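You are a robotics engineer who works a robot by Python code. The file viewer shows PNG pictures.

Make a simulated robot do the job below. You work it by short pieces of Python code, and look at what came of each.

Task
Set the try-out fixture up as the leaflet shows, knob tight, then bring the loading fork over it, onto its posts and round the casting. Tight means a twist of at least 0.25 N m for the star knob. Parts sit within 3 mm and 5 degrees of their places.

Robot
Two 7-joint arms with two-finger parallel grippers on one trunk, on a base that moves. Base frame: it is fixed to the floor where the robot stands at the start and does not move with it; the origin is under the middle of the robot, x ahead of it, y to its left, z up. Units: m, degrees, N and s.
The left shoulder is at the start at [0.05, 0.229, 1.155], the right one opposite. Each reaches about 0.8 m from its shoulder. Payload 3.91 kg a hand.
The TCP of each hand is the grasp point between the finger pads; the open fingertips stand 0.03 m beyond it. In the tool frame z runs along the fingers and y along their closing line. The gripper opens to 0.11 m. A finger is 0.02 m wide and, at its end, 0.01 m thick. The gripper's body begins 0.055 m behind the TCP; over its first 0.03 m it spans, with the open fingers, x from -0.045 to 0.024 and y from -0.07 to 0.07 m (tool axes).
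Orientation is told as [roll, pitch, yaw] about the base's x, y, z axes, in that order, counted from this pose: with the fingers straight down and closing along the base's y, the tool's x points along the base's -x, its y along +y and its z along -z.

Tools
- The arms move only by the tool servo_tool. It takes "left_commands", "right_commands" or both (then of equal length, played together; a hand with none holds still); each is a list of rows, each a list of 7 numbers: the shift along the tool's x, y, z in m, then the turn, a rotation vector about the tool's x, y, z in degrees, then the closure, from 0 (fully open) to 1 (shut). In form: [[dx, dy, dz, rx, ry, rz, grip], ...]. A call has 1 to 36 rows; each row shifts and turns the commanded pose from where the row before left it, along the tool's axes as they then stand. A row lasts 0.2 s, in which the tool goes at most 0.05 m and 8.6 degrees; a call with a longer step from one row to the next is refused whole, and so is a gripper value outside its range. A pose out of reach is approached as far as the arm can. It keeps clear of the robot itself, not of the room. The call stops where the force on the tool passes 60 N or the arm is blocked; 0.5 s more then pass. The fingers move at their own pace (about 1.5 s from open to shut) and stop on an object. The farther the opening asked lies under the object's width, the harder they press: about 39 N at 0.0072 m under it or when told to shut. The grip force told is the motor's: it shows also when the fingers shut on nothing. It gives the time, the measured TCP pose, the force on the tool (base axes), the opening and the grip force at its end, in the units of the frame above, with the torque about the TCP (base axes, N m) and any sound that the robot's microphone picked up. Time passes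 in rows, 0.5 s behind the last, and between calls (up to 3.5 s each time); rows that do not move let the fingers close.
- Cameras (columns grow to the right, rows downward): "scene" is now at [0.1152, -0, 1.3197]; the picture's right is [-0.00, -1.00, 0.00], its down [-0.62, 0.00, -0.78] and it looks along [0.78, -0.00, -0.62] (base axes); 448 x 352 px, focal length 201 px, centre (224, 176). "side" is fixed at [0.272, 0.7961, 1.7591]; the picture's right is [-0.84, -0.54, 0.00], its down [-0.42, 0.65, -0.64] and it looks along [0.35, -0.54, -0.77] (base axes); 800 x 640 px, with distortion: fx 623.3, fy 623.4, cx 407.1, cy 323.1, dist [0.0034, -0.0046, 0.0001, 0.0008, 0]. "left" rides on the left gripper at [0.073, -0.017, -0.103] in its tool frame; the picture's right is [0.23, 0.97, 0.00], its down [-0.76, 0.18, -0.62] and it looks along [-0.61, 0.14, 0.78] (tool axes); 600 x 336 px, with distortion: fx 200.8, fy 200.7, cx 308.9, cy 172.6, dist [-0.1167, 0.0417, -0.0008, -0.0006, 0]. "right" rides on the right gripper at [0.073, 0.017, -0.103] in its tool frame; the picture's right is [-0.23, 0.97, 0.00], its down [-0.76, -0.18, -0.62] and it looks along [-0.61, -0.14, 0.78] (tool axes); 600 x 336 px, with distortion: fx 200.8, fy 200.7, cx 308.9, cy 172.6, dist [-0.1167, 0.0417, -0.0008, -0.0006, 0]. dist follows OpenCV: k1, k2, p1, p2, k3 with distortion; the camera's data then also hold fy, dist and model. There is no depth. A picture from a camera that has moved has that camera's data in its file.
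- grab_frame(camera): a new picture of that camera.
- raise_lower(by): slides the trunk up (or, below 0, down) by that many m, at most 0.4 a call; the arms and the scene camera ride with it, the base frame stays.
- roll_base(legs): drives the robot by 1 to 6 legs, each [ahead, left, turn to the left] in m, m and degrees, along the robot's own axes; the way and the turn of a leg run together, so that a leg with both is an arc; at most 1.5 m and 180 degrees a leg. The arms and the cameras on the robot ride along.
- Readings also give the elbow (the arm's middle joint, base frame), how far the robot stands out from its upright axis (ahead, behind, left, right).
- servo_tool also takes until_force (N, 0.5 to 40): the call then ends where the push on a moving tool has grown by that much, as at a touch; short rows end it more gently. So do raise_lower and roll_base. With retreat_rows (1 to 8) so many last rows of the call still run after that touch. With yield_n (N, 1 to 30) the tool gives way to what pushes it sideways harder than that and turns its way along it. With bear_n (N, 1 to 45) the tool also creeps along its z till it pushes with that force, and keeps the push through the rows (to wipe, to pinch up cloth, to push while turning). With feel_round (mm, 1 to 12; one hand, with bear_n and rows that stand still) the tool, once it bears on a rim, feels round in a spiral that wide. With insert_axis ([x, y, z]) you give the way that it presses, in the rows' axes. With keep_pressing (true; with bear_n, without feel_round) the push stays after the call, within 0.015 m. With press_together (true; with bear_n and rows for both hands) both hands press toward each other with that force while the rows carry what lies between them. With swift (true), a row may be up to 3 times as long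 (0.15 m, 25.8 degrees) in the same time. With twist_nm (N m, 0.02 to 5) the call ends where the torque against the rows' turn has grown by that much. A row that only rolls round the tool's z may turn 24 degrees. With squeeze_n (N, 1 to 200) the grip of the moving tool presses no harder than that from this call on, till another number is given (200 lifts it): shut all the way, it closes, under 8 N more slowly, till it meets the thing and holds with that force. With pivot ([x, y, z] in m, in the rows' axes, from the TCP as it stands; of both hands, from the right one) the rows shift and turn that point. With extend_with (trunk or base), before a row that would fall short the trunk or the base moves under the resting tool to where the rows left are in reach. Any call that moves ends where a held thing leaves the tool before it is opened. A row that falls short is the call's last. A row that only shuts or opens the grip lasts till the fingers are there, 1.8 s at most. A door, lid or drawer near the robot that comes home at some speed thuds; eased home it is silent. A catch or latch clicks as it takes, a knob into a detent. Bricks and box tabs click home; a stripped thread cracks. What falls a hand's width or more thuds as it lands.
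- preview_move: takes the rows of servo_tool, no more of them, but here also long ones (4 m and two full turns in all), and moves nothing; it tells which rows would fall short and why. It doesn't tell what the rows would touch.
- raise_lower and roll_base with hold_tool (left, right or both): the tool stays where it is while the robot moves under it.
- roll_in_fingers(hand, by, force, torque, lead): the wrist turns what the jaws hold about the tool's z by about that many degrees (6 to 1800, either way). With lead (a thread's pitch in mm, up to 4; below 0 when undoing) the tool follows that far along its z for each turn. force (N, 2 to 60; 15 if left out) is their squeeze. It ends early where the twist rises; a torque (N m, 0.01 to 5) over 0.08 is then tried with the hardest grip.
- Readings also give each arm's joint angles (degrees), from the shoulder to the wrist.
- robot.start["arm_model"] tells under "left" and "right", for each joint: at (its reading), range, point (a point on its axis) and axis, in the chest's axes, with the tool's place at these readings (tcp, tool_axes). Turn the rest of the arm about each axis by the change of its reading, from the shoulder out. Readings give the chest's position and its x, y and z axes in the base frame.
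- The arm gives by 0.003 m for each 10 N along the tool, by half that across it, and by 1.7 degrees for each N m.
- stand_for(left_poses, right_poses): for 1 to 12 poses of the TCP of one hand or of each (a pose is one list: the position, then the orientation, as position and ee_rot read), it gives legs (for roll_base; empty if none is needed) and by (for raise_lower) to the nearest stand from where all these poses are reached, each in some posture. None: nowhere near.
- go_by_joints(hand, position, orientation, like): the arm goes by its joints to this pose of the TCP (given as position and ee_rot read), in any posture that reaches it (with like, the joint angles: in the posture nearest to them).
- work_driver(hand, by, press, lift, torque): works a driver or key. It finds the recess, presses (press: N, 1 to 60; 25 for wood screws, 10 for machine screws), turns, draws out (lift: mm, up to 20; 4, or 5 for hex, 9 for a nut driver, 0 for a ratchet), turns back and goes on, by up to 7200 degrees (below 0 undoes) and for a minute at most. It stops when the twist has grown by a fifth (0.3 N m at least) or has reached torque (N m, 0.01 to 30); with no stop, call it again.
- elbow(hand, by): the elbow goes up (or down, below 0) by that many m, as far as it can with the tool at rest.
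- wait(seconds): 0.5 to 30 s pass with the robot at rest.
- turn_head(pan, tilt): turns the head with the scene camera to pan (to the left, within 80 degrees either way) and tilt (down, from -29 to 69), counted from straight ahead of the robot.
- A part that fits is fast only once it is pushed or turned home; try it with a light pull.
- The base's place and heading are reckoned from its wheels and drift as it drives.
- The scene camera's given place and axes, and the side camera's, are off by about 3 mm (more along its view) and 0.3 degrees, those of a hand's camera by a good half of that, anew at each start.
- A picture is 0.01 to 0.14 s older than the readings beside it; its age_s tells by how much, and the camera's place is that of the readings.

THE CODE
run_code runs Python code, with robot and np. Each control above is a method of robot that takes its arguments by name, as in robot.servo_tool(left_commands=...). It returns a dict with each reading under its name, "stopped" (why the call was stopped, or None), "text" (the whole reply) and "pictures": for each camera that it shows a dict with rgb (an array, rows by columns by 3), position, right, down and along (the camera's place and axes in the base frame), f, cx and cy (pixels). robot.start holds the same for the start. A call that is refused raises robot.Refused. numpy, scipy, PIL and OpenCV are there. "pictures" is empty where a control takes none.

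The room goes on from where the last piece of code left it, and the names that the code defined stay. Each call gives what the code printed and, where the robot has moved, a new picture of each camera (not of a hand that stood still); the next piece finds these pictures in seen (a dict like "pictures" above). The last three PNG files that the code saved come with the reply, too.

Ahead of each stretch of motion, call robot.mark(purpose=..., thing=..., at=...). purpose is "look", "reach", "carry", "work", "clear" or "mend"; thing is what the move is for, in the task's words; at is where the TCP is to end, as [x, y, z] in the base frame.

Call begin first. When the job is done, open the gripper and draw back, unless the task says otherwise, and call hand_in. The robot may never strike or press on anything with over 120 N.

Request:
begin()

```text
The code runs in /workdir/runs/start0.
time: 0.0
left_position: [0.3782, 0.1725, 1.1109]
left_ee_rot: [0.0, -0.1, 0.0]
left_wrist_force: [-0.2, 0.4, -0.9]
left_torque: [0.0, -0.02, -0.01]
left_gripper_width: 0.1102
left_grasp_force: 0.0
left_joint angles: [104.3, 46.2, -78.4, 114.4, -71.5, 105.4, -108.3]
left_elbow: [0.2719, 0.4398, 1.2132]
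right_position: [0.3773, -0.1784, 1.211]
right_ee_rot: [0.0, -0.1, 0.1]
right_wrist_force: [-0.6, 0.6, 0.0]
right_torque: [0.0, -0.01, -0.02]
right_gripper_width: 0.1099
right_grasp_force: 0.1
right_joint angles: [115.5, 42.1, -75.2, 102.9, -62.0, 115.2, -110.3]
right_elbow: [0.2662, -0.4217, 1.2606]
trunk travel left (down, up): [-0.375, 0.128]
robot x, y, heading: [0.0003, 0.0017, 0.1]
stands out: [0.424, 0.295, 0.503, 0.49]
chest position: [-0.0002, 0.0003, 1.1549]
chest axes: [[1.0, 0.0, 0.0], [0.0, 1.0, 0.0], [0.0, 0.0, 1.0]]
head pan, tilt: [-0.1, 38.6]
at 0 s; pictures: scene, right, left, side
```

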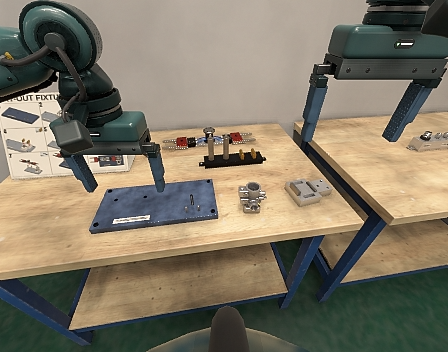

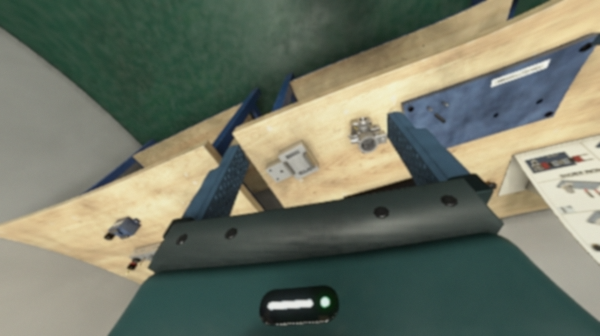

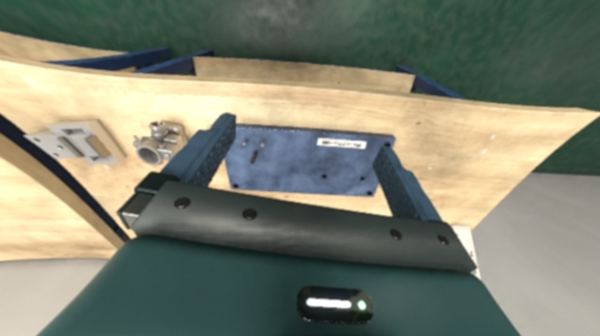

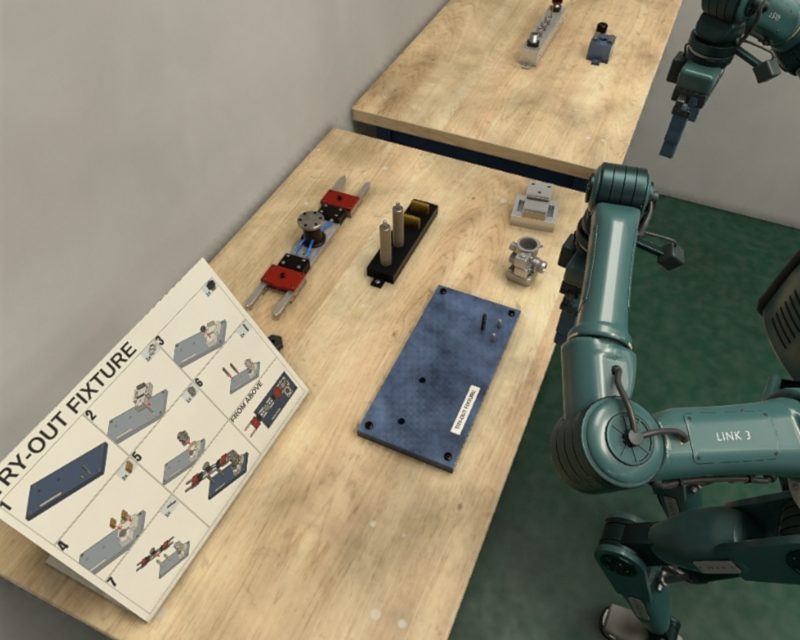

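```python
from PIL import Image
import cv2, os
print(os.getcwd())
print(robot.start.keys())
P=robot.start['pictures']
for k,v in P.items():
    print(k,{a:(b if a!='rgb' else b.shape) for a,b in v.items()})
    Image.fromarray(v['rgb']).save(f'start_{k}.png')
def crop(img,x0,y0,x1,y1,s,name):
    im=Image.fromarray(img).crop((x0,y0,x1,y1)).resize(((x1-x0)*s,(y1-y0)*s),Image.LANCZOS); im.save(name)
crop(P['side']['rgb'],0,250,320,630,4,'leaf.png')
crop(P['side']['rgb'],230,160,580,480,4,'parts.png')
print(robot.start['arm_model'])
```

```text
/workdir/runs/start0
dict_keys(['stopped', 'text', 'time', 'left_position', 'left_ee_rot', 'left_wrist_force', 'left_torque', 'left_gripper_width', 'left_grasp_force', 'left_joint angles', 'left_elbow', 'right_position', 'right_ee_rot', 'right_wrist_force', 'right_torque', 'right_gripper_width', 'right_grasp_force', 'right_joint angles', 'right_elbow', 'trunk travel left (down, up)', 'robot x, y, heading', 'stands out', 'chest position', 'chest axes', 'head pan, tilt', 'pictures', 'arm_model'])
scene {'position': array([ 0.1152, -0.    ,  1.3197]), 'right': array([-0.001, -1.   ,  0.   ]), 'down': array([-6.239e-01,  6.000e-04, -7.815e-01]), 'along': array([ 0.7815, -0.0008, -0.6239]), 'f': 201.2, 'cx': 224.0, 'cy': 176.0, 'age_s': 0.036, 'rgb': (352, 448, 3)}
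right {'position': array([ 0.3029, -0.1604,  1.3139]), 'right': array([ 2.274e-01,  9.738e-01, -1.000e-04]), 'down': array([ 0.7608, -0.1776,  0.6241]), 'along': array([ 0.6078, -0.142 , -0.7813]), 'f': 200.8, 'cx': 308.9, 'cy': 172.6, 'fy': 200.7, 'dist': array([-0.1167,  0.0417, -0.0008, -0.0006,  0.    ]), 'model': 'radial', 'age_s': 0.033, 'rgb': (336, 600, 3)}
left {'position': array([0.3066, 0.1553, 1.2144]), 'right': array([-2.267e-01,  9.740e-01, -1.000e-04]), 'down': array([0.7611, 0.1772, 0.6241]), 'along': array([ 0.6078,  0.1414, -0.7814]), 'f': 200.8, 'cx': 308.9, 'cy': 172.6, 'fy': 200.7, 'dist': array([-0.1167,  0.0417, -0.0008, -0.0006,  0.    ]), 'model': 'radial', 'age_s': 0.018, 'rgb': (336, 600, 3)}
side {'position': array([0.272 , 0.7961, 1.7591]), 'right': array([-0.8413, -0.5406,  0.    ]), 'down': array([-0.4157,  0.6469, -0.6394]), 'along': array([ 0.3456, -0.5379, -0.7689]), 'f': 623.3, 'cx': 407.1, 'cy': 323.1, 'fy': 623.4, 'dist': array([ 0.0034, -0.0046,  0.0001,  0.0008,  0.    ]), 'model': 'radial', 'age_s': 0.051, 'rgb': (640, 800, 3)}
{'left': {'at': [104.25, 46.25, -78.44, 114.37, -71.51, 105.35, -108.34], 'range': [[-66.0, 170.0], [-23.0, 147.0], [-147.0, 147.0], [2.0, 144.0], [-164.0, 164.0], [-115.0, 115.0], [-172.0, 172.0]], 'point': [[0.05, 0.1646, 0.0], [0.05, 0.229, 0.0], [0.1123, 0.2962, 0.0158], [0.2705, 0.4394, 0.0602], [0.3171, 0.3591, 0.0918], [0.379, 0.1724, 0.1459], [0.379, 0.1724, 0.0909]], 'axis': [[0.0, -1.0, 0.0], [-0.2462, 0.0, 0.9692], [-0.6703, -0.7223, -0.1703], [0.3815, -0.1386, -0.9139], [-0.3033, 0.9152, -0.2654], [0.9491, 0.3149, 0.0014], [-0.0016, 0.0002, 1.0]], 'slides': [False, False, False, False, False, False, False], 'tcp': [0.3793, 0.1723, -0.0441], 'tool_axes': [[-1.0, -0.0004, -0.0016], [-0.0004, 1.0, -0.0002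], [0.0016, -0.0002, -1.0]]}, 'right': {'at': [115.48, 42.12, -75.17, 102.89, -62.0, 115.16, -110.27], 'range': [[-66.0, 170.0], [-23.0, 147.0], [-147.0, 147.0], [2.0, 144.0], [-164.0, 164.0], [-115.0, 115.0], [-172.0, 172.0]], 'point': [[0.05, -0.1646, 0.0], [0.05, -0.229, 0.0], [0.1123, -0.2914, 0.0297], [0.2671, -0.4226, 0.1091], [0.3124, -0.351, 0.1585], [0.3764, -0.1779, 0.2454], [0.3764, -0.1778, 0.1904]], 'axis': [[0.0, -1.0, 0.0], [0.4302, 0.0, -0.9027], [0.6696, -0.6707, 0.3191], [-0.5709, -0.1898, 0.7988], [0.3138, 0.8486, 0.4259], [-0.9379, 0.3469, -0.0002], [0.0004, 0.0007, -1.0]], 'slides': [False, False, False, False, False, False, False], 'tcp': [0.3765, -0.1778, 0.0554], 'tool_axes': [[-1.0, 0.0006, -0.0004], [0.0006, 1.0, 0.0007], [0.0004, 0.0007, -1.0]]}}
at 0 s; pictures: start_side.png, leaf.png, parts.png
```

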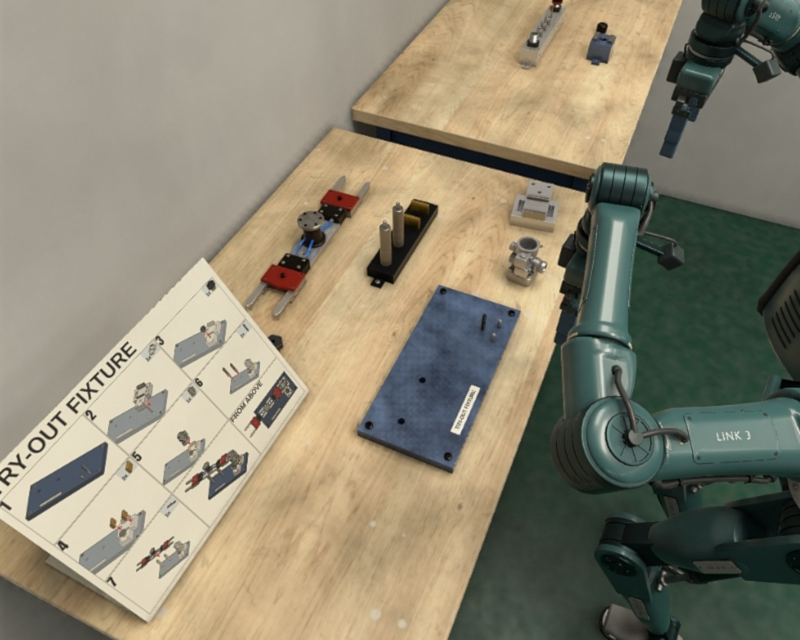

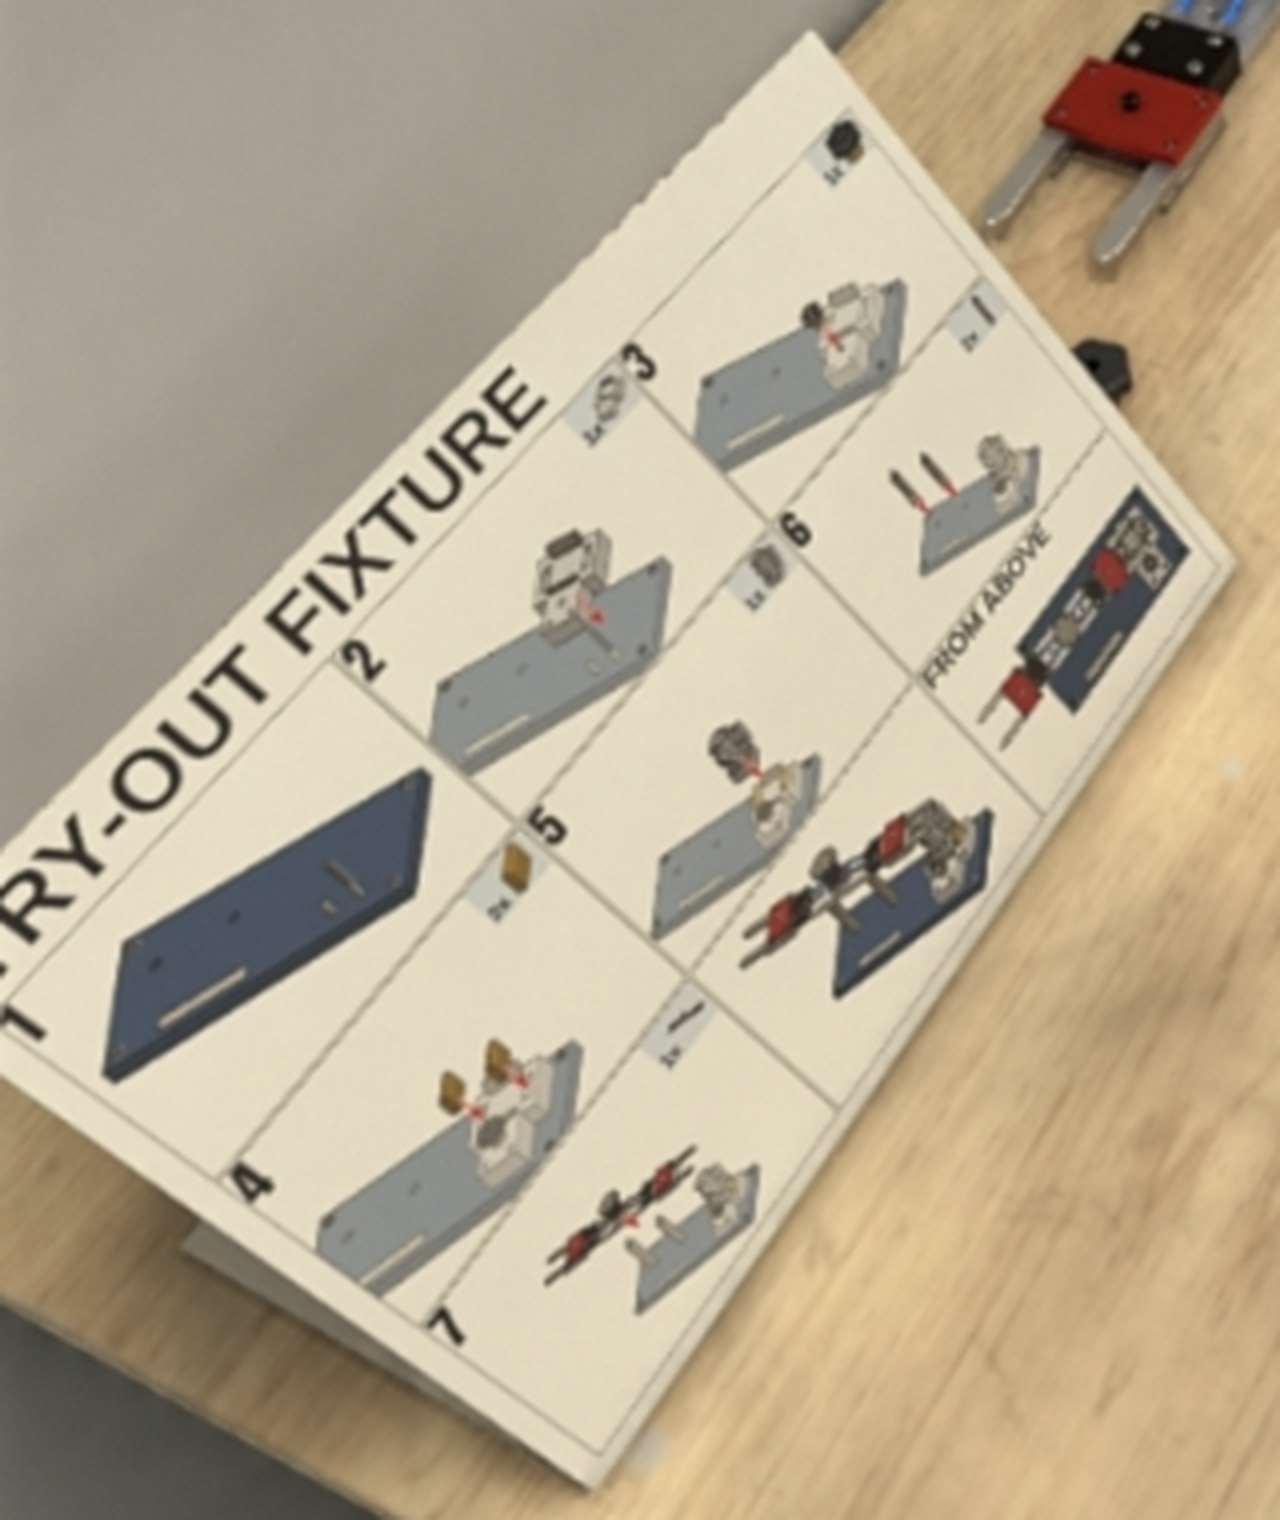

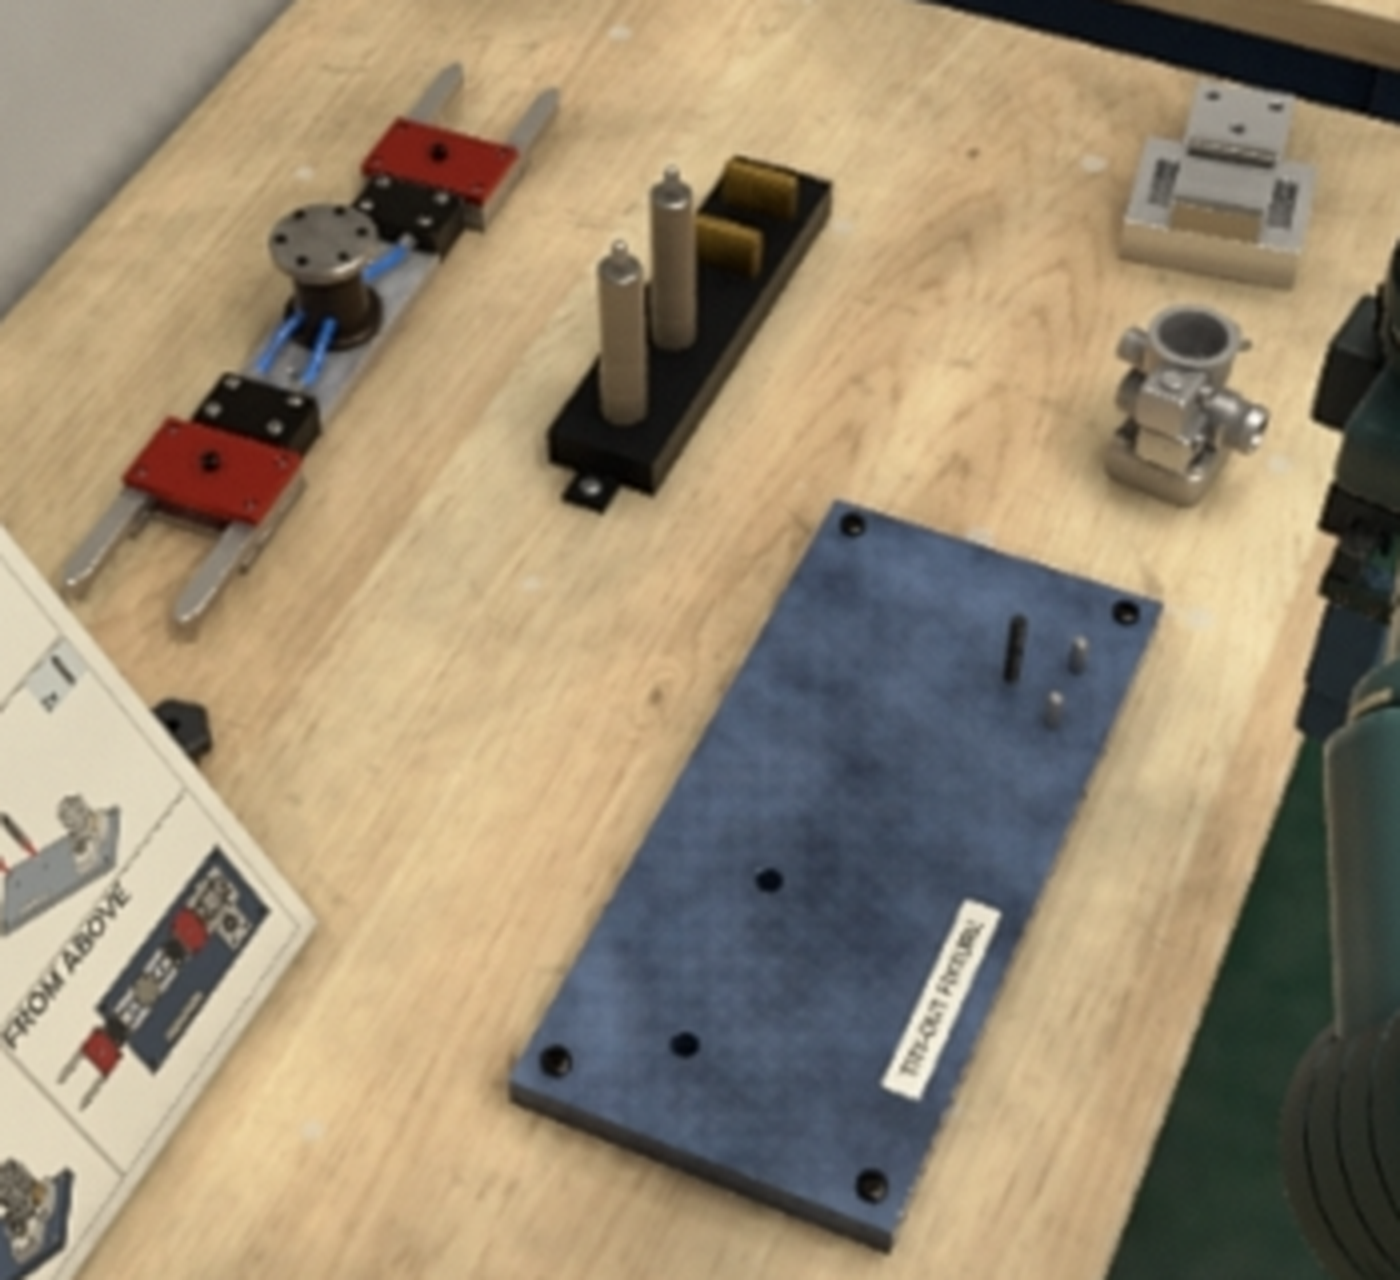

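```python
def avg(cam,n=8):
    acc=None
    for i in range(n):
        r=robot.grab_frame(camera=cam)
        p=r['pictures'][cam] if 'pictures' in r else r
        acc=p['rgb'].astype(float) if acc is None else acc+p['rgb']
    q=dict(p); q['rgb']=(acc/n).round().astype(np.uint8); q['f32']=(acc/n).astype(np.float32)
    return q
r=robot.grab_frame(camera='side'); print(r.keys())
S0=avg('side'); C0=avg('scene'); L0=avg('left'); R0=avg('right')
src=np.float32([[203,258],[309,391],[148,621],[-20,505]])
def warp(img,src,W,H):
    M=cv2.getPerspectiveTransform(np.float32(src),np.float32([[0,0],[W,0],[W,H],[0,H]]))
    return cv2.warpPerspective(img,M,(W,H),flags=cv2.INTER_CUBIC)
w=warp(S0['rgb'],[[-38,495],[203,258],[309,391],[148,621]],1700,1200)
Image.fromarray(w).save('leaf.png')
crop(C0['rgb'],0,80,350,260,4,'scene.png')
```

```text
dict_keys(['stopped', 'text', 'taken', 'pictures'])
at 0 s; pictures: leaf.png, scene.png
```

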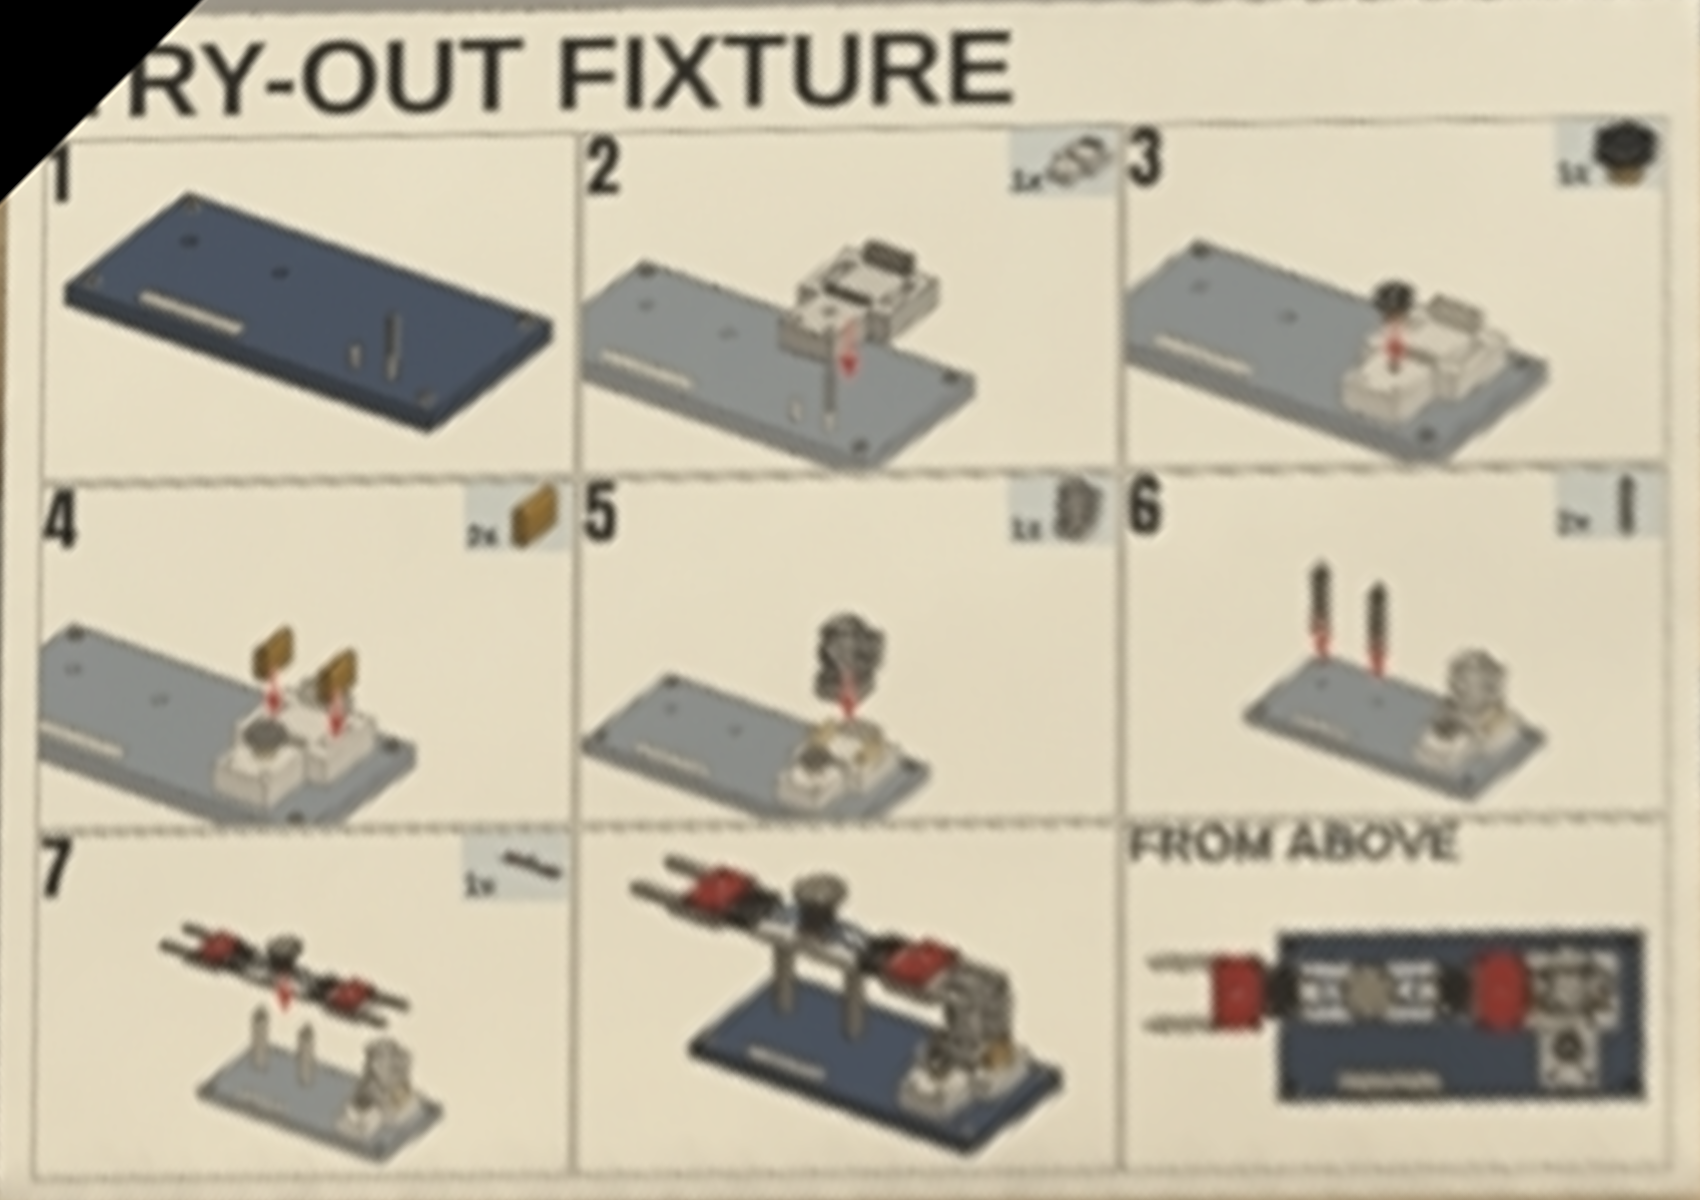

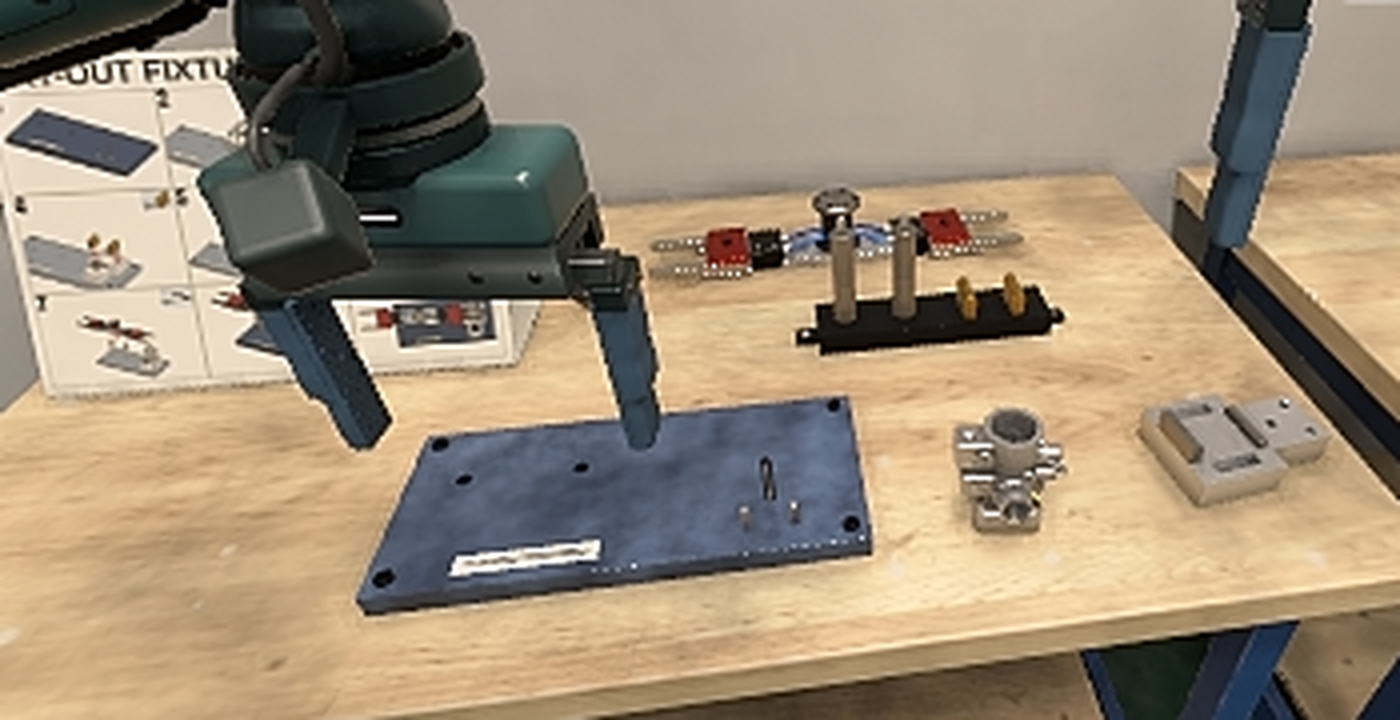

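```python
from scipy.spatial.transform import Rotation as Rot
from scipy.optimize import least_squares
np.set_printoptions(precision=4,suppress=True,linewidth=160)
def K_(c): return np.array([[c['f'],0,c['cx']],[0,c.get('fy',c['f']),c['cy']],[0,0,1.]])
def D_(c): return np.array(c.get('dist',np.zeros(5)),float)
def Rc(c):
    M=np.array([c['right'],c['down'],c['along']],float)
    u,s,vt=np.linalg.svd(M); return u@vt
def ray(c,uv):
    p=cv2.undistortPointsIter(np.array([[uv]],np.float64),K_(c),D_(c),None,None,(3,100,1e-9))[0,0]
    d=Rc(c).T@np.array([p[0],p[1],1.]); return np.array(c['position'],float),d/np.linalg.norm(d)
def proj(c,X):
    X=np.atleast_2d(np.array(X,float)); Y=(X-c['position'])@Rc(c).T
    x=Y[:,0]/Y[:,2]; y=Y[:,1]/Y[:,2]; k1,k2,p1,p2,k3=D_(c); r2=x*x+y*y; g=1+k1*r2+k2*r2**2+k3*r2**3
    xd=x*g+2*p1*x*y+p2*(r2+2*x*x); yd=y*g+p1*(r2+2*y*y)+2*p2*x*y
    K=K_(c); o=np.c_[K[0,0]*xd+K[0,2],K[1,1]*yd+K[1,2]]
    return o[0] if len(o)==1 else o
def onz(c,uv,z):
    o,d=ray(c,uv); return o+d*(z-o[2])/d[2]
def tri(*obs):
    A=np.zeros((3,3));b=np.zeros(3)
    for c,uv in obs:
        o,d=ray(c,uv); M=np.eye(3)-np.outer(d,d); A+=M;b+=M@o
    X=np.linalg.solve(A,b)
    return X,[np.round(proj(c,X)-uv,1) for c,uv in obs]
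from PIL import ImageDraw
def zoom(c,x0,y0,x1,y1,s,name,pts=None,grid=10,gam=1.0):
    img=c['rgb'] if isinstance(c,dict) else c
    M=np.float32([[s,0,-x0*s],[0,s,-y0*s]])
    a=cv2.warpAffine(img,M,(int((x1-x0)*s),int((y1-y0)*s)),flags=cv2.INTER_CUBIC)
    if gam!=1: a=(255*(a/255.)**gam).astype(np.uint8)
    im=Image.fromarray(a); d=ImageDraw.Draw(im)
    if grid:
        for x in range(int(np.ceil(x0/grid))*grid,int(x1),grid):
            d.line([((x-x0)*s,0),((x-x0)*s,8)],fill=(255,0,0)); d.text(((x-x0)*s+2,8),str(x),fill=(255,0,0))
        for y in range(int(np.ceil(y0/grid))*grid,int(y1),grid):
            d.line([(0,(y-y0)*s),(8,(y-y0)*s)],fill=(255,0,0)); d.text((10,(y-y0)*s-4),str(y),fill=(255,0,0))
    if pts is not None:
        for p in np.atleast_2d(pts):
            x,y=(p[0]-x0)*s,(p[1]-y0)*s; d.ellipse([x-2,y-2,x+2,y+2],fill=(0,255,0))
    if name: im.save(name)
    return im
def blob(c,uv,r=4,dark=True):
    g=(c['f32'] if 'f32' in c else c['rgb'].astype(np.float32)).mean(2)
    u,v=uv
    for it in range(3):
        x0,y0=int(round(u)),int(round(v)); w=g[y0-r:y0+r+1,x0-r:x0+r+1]
        if not dark: w=-w
        bg=np.median(np.r_[w[0],w[-1],w[:,0],w[:,-1]])
        m=np.clip(bg-w-0.25*(bg-w.min()),0,None)
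        yy,xx=np.mgrid[y0-r:y0+r+1,x0-r:x0+r+1]; u=(m*xx).sum()/m.sum(); v=(m*yy).sum()/m.sum()
    return np.array([u,v])
sd={'c_fl':(368.8,425),'c_fr':(443,291),'c_nr':(511.5,313),'c_nl':(448,456.5),'h1':(401,421),'h2':(422,380)}
sc={'c_fl':(110,191),'c_fr':(208.3,181.3),'c_nr':(212.7,211),'c_nl':(96,224.7),'h1':(116,200),'h2':(145.2,197)}
for k in sd:
    a=blob(S0,sd[k],5); b=blob(C0,sc[k],2 if k!='c_nl' else 3)
    print(k,a,b,tri((S0,a),(C0,b)))
zoom(S0,490,170,580,350,8,'a.png'); zoom(C0,230,165,340,225,12,'b.png'); zoom(R0,250,90,460,200,7,'c.png')
```

```text
c_fl [368.1719 424.6985] [109.5759 190.6733] (array([0.6133, 0.3846, 0.8587]), [array([-0.1, -0.3]), array([-0.1,  0.1])])
c_fr [442.5065 290.6092] [208.0036 180.8794] (array([0.6644, 0.057 , 0.8578]), [array([-0.1, -0.5]), array([-0.1,  0.3])])
c_nr [510.9075 312.5275] [212.4316 210.547 ] (array([0.5258, 0.035 , 0.857 ]), [array([-0.2, -0.4]), array([-0.1,  0.3])])
c_nl [446.9713 455.5802] [ 95.3734 224.2148] (array([0.4747, 0.363 , 0.8586]), [array([-0. , -0.1]), array([-0.,  0.])])
h1 [400.8859 420.8883] [115.5405 199.5079] (array([0.5726, 0.3482, 0.8572]), [array([-0.3, -0.5]), array([-0.2,  0.3])])
h2 [421.9452 379.7764] [144.824  196.4871] (array([0.5869, 0.2586, 0.8567]), [array([-0.2, -0.5]), array([-0.1,  0.2])])
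at 0 s; pictures: a.png, b.png, c.png
```

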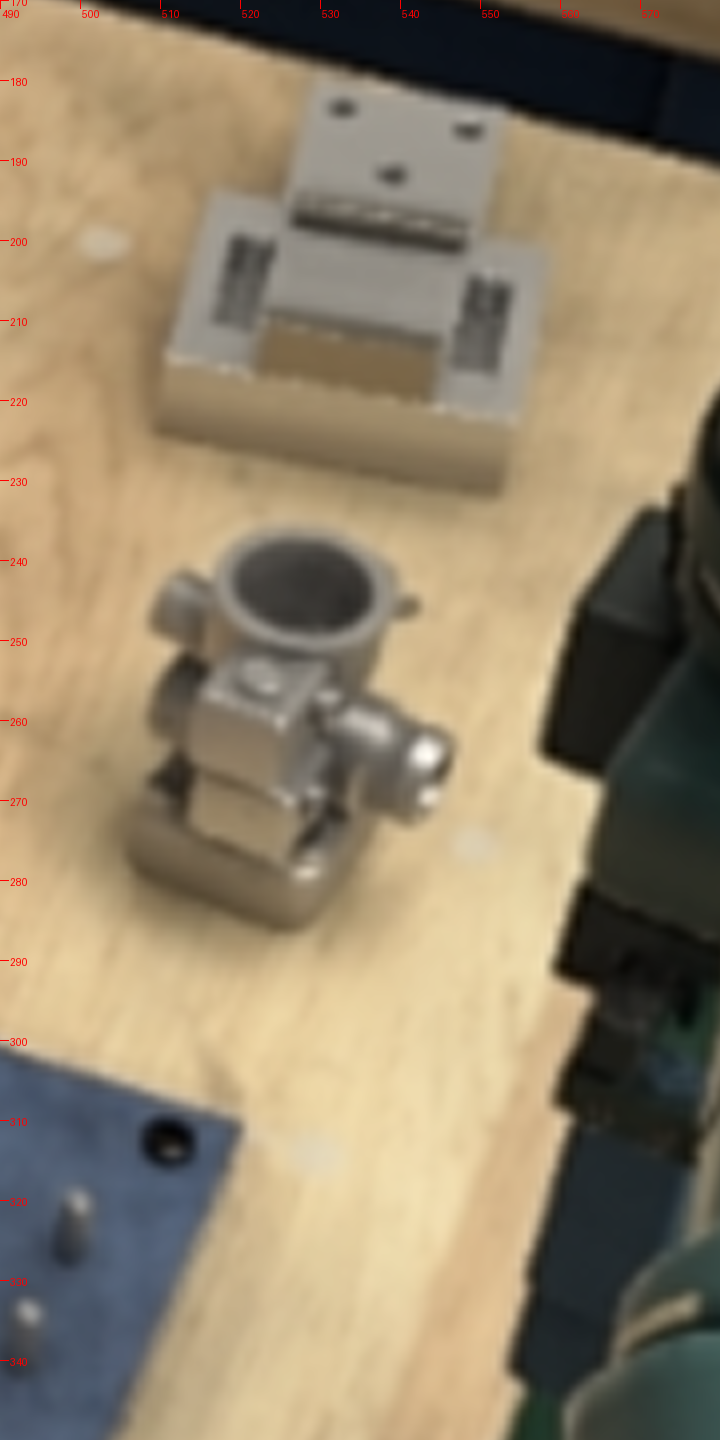

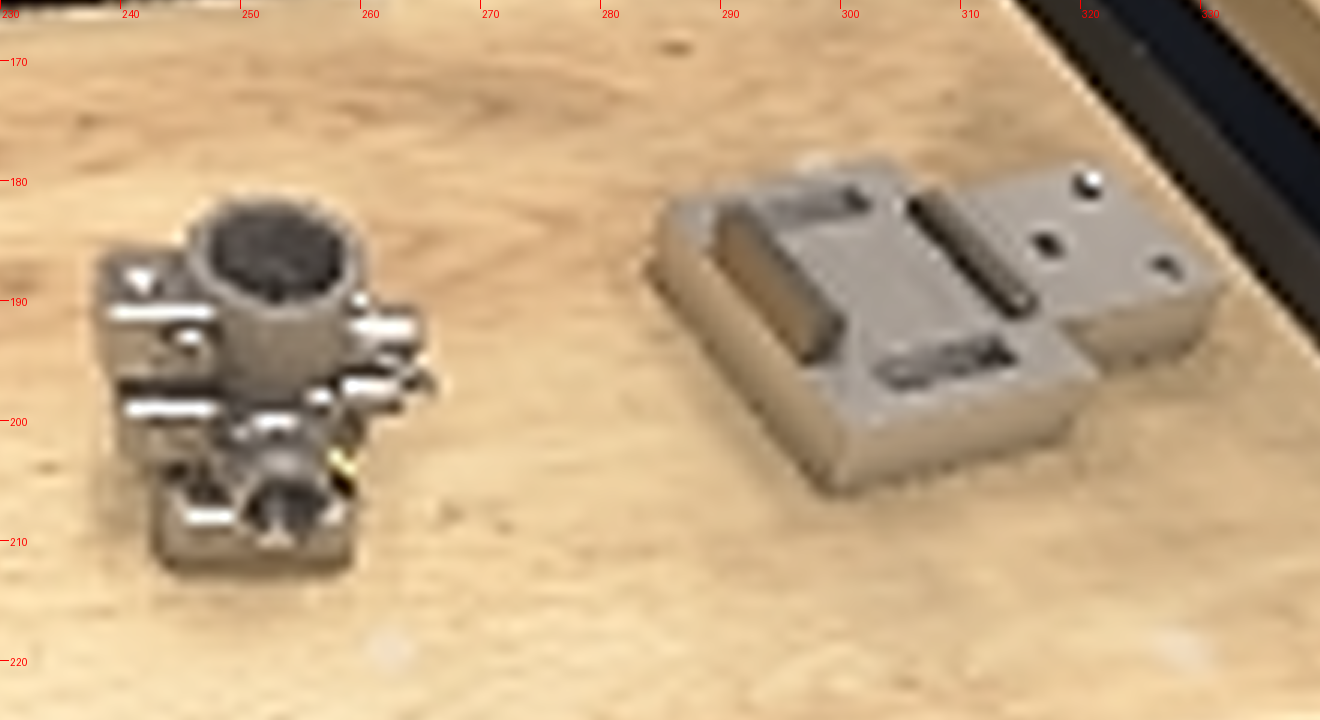

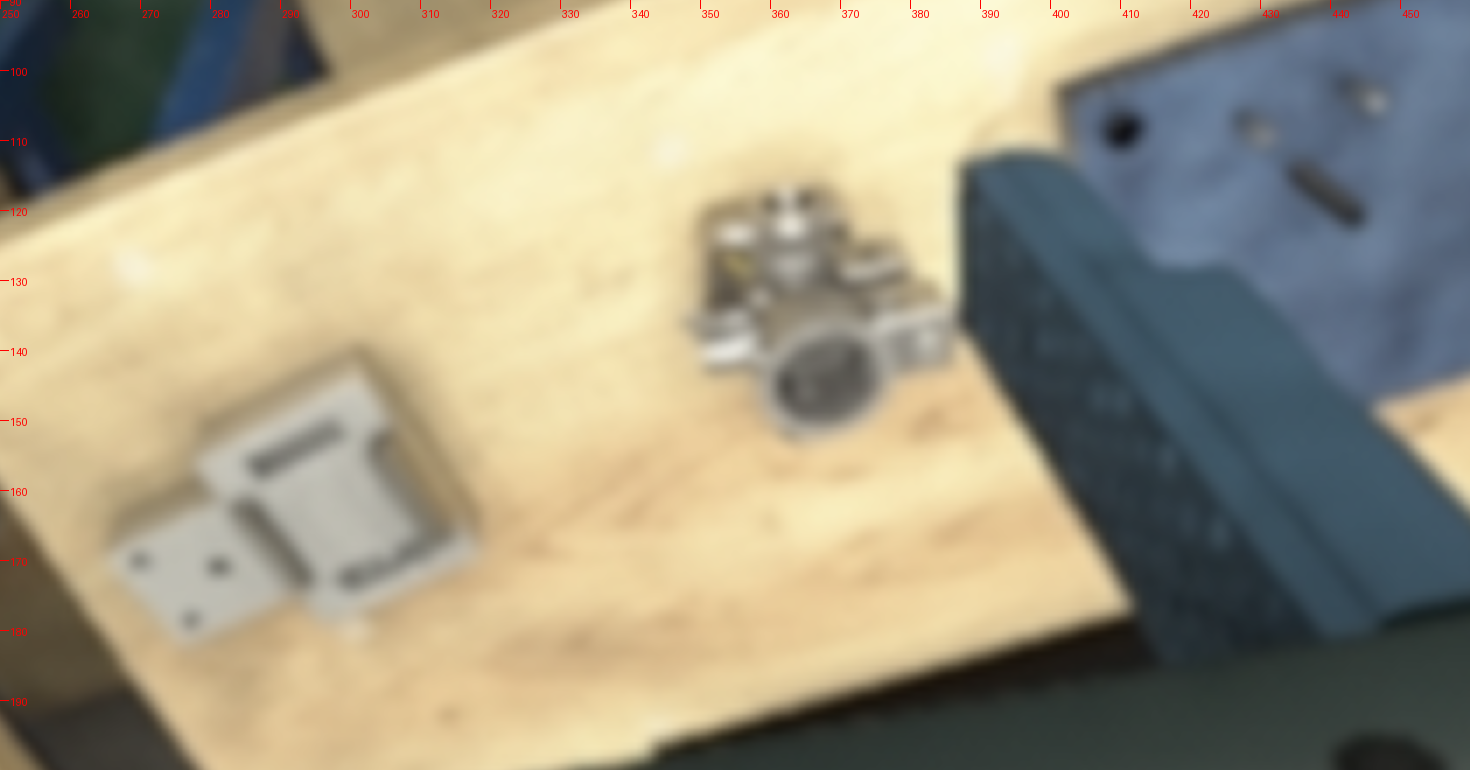

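```python
def side_by(ims,name):
    W=sum(i.width for i in ims); H=max(i.height for i in ims); o=Image.new('RGB',(W,H)); x=0
    for i in ims: o.paste(i,(x,0)); x+=i.width
    o.save(name)
side_by([zoom(S0,470,300,525,350,12,None),zoom(C0,178,188,220,222,18,None)],'a.png')
side_by([zoom(S0,360,190,445,295,9,None),zoom(C0,195,128,270,175,11,None)],'b.png')
side_by([zoom(S0,240,170,380,355,6,None),zoom(C0,155,120,260,160,8,None)],'c.png')
```

```text
at 0 s; pictures: a.png, b.png, c.png
```

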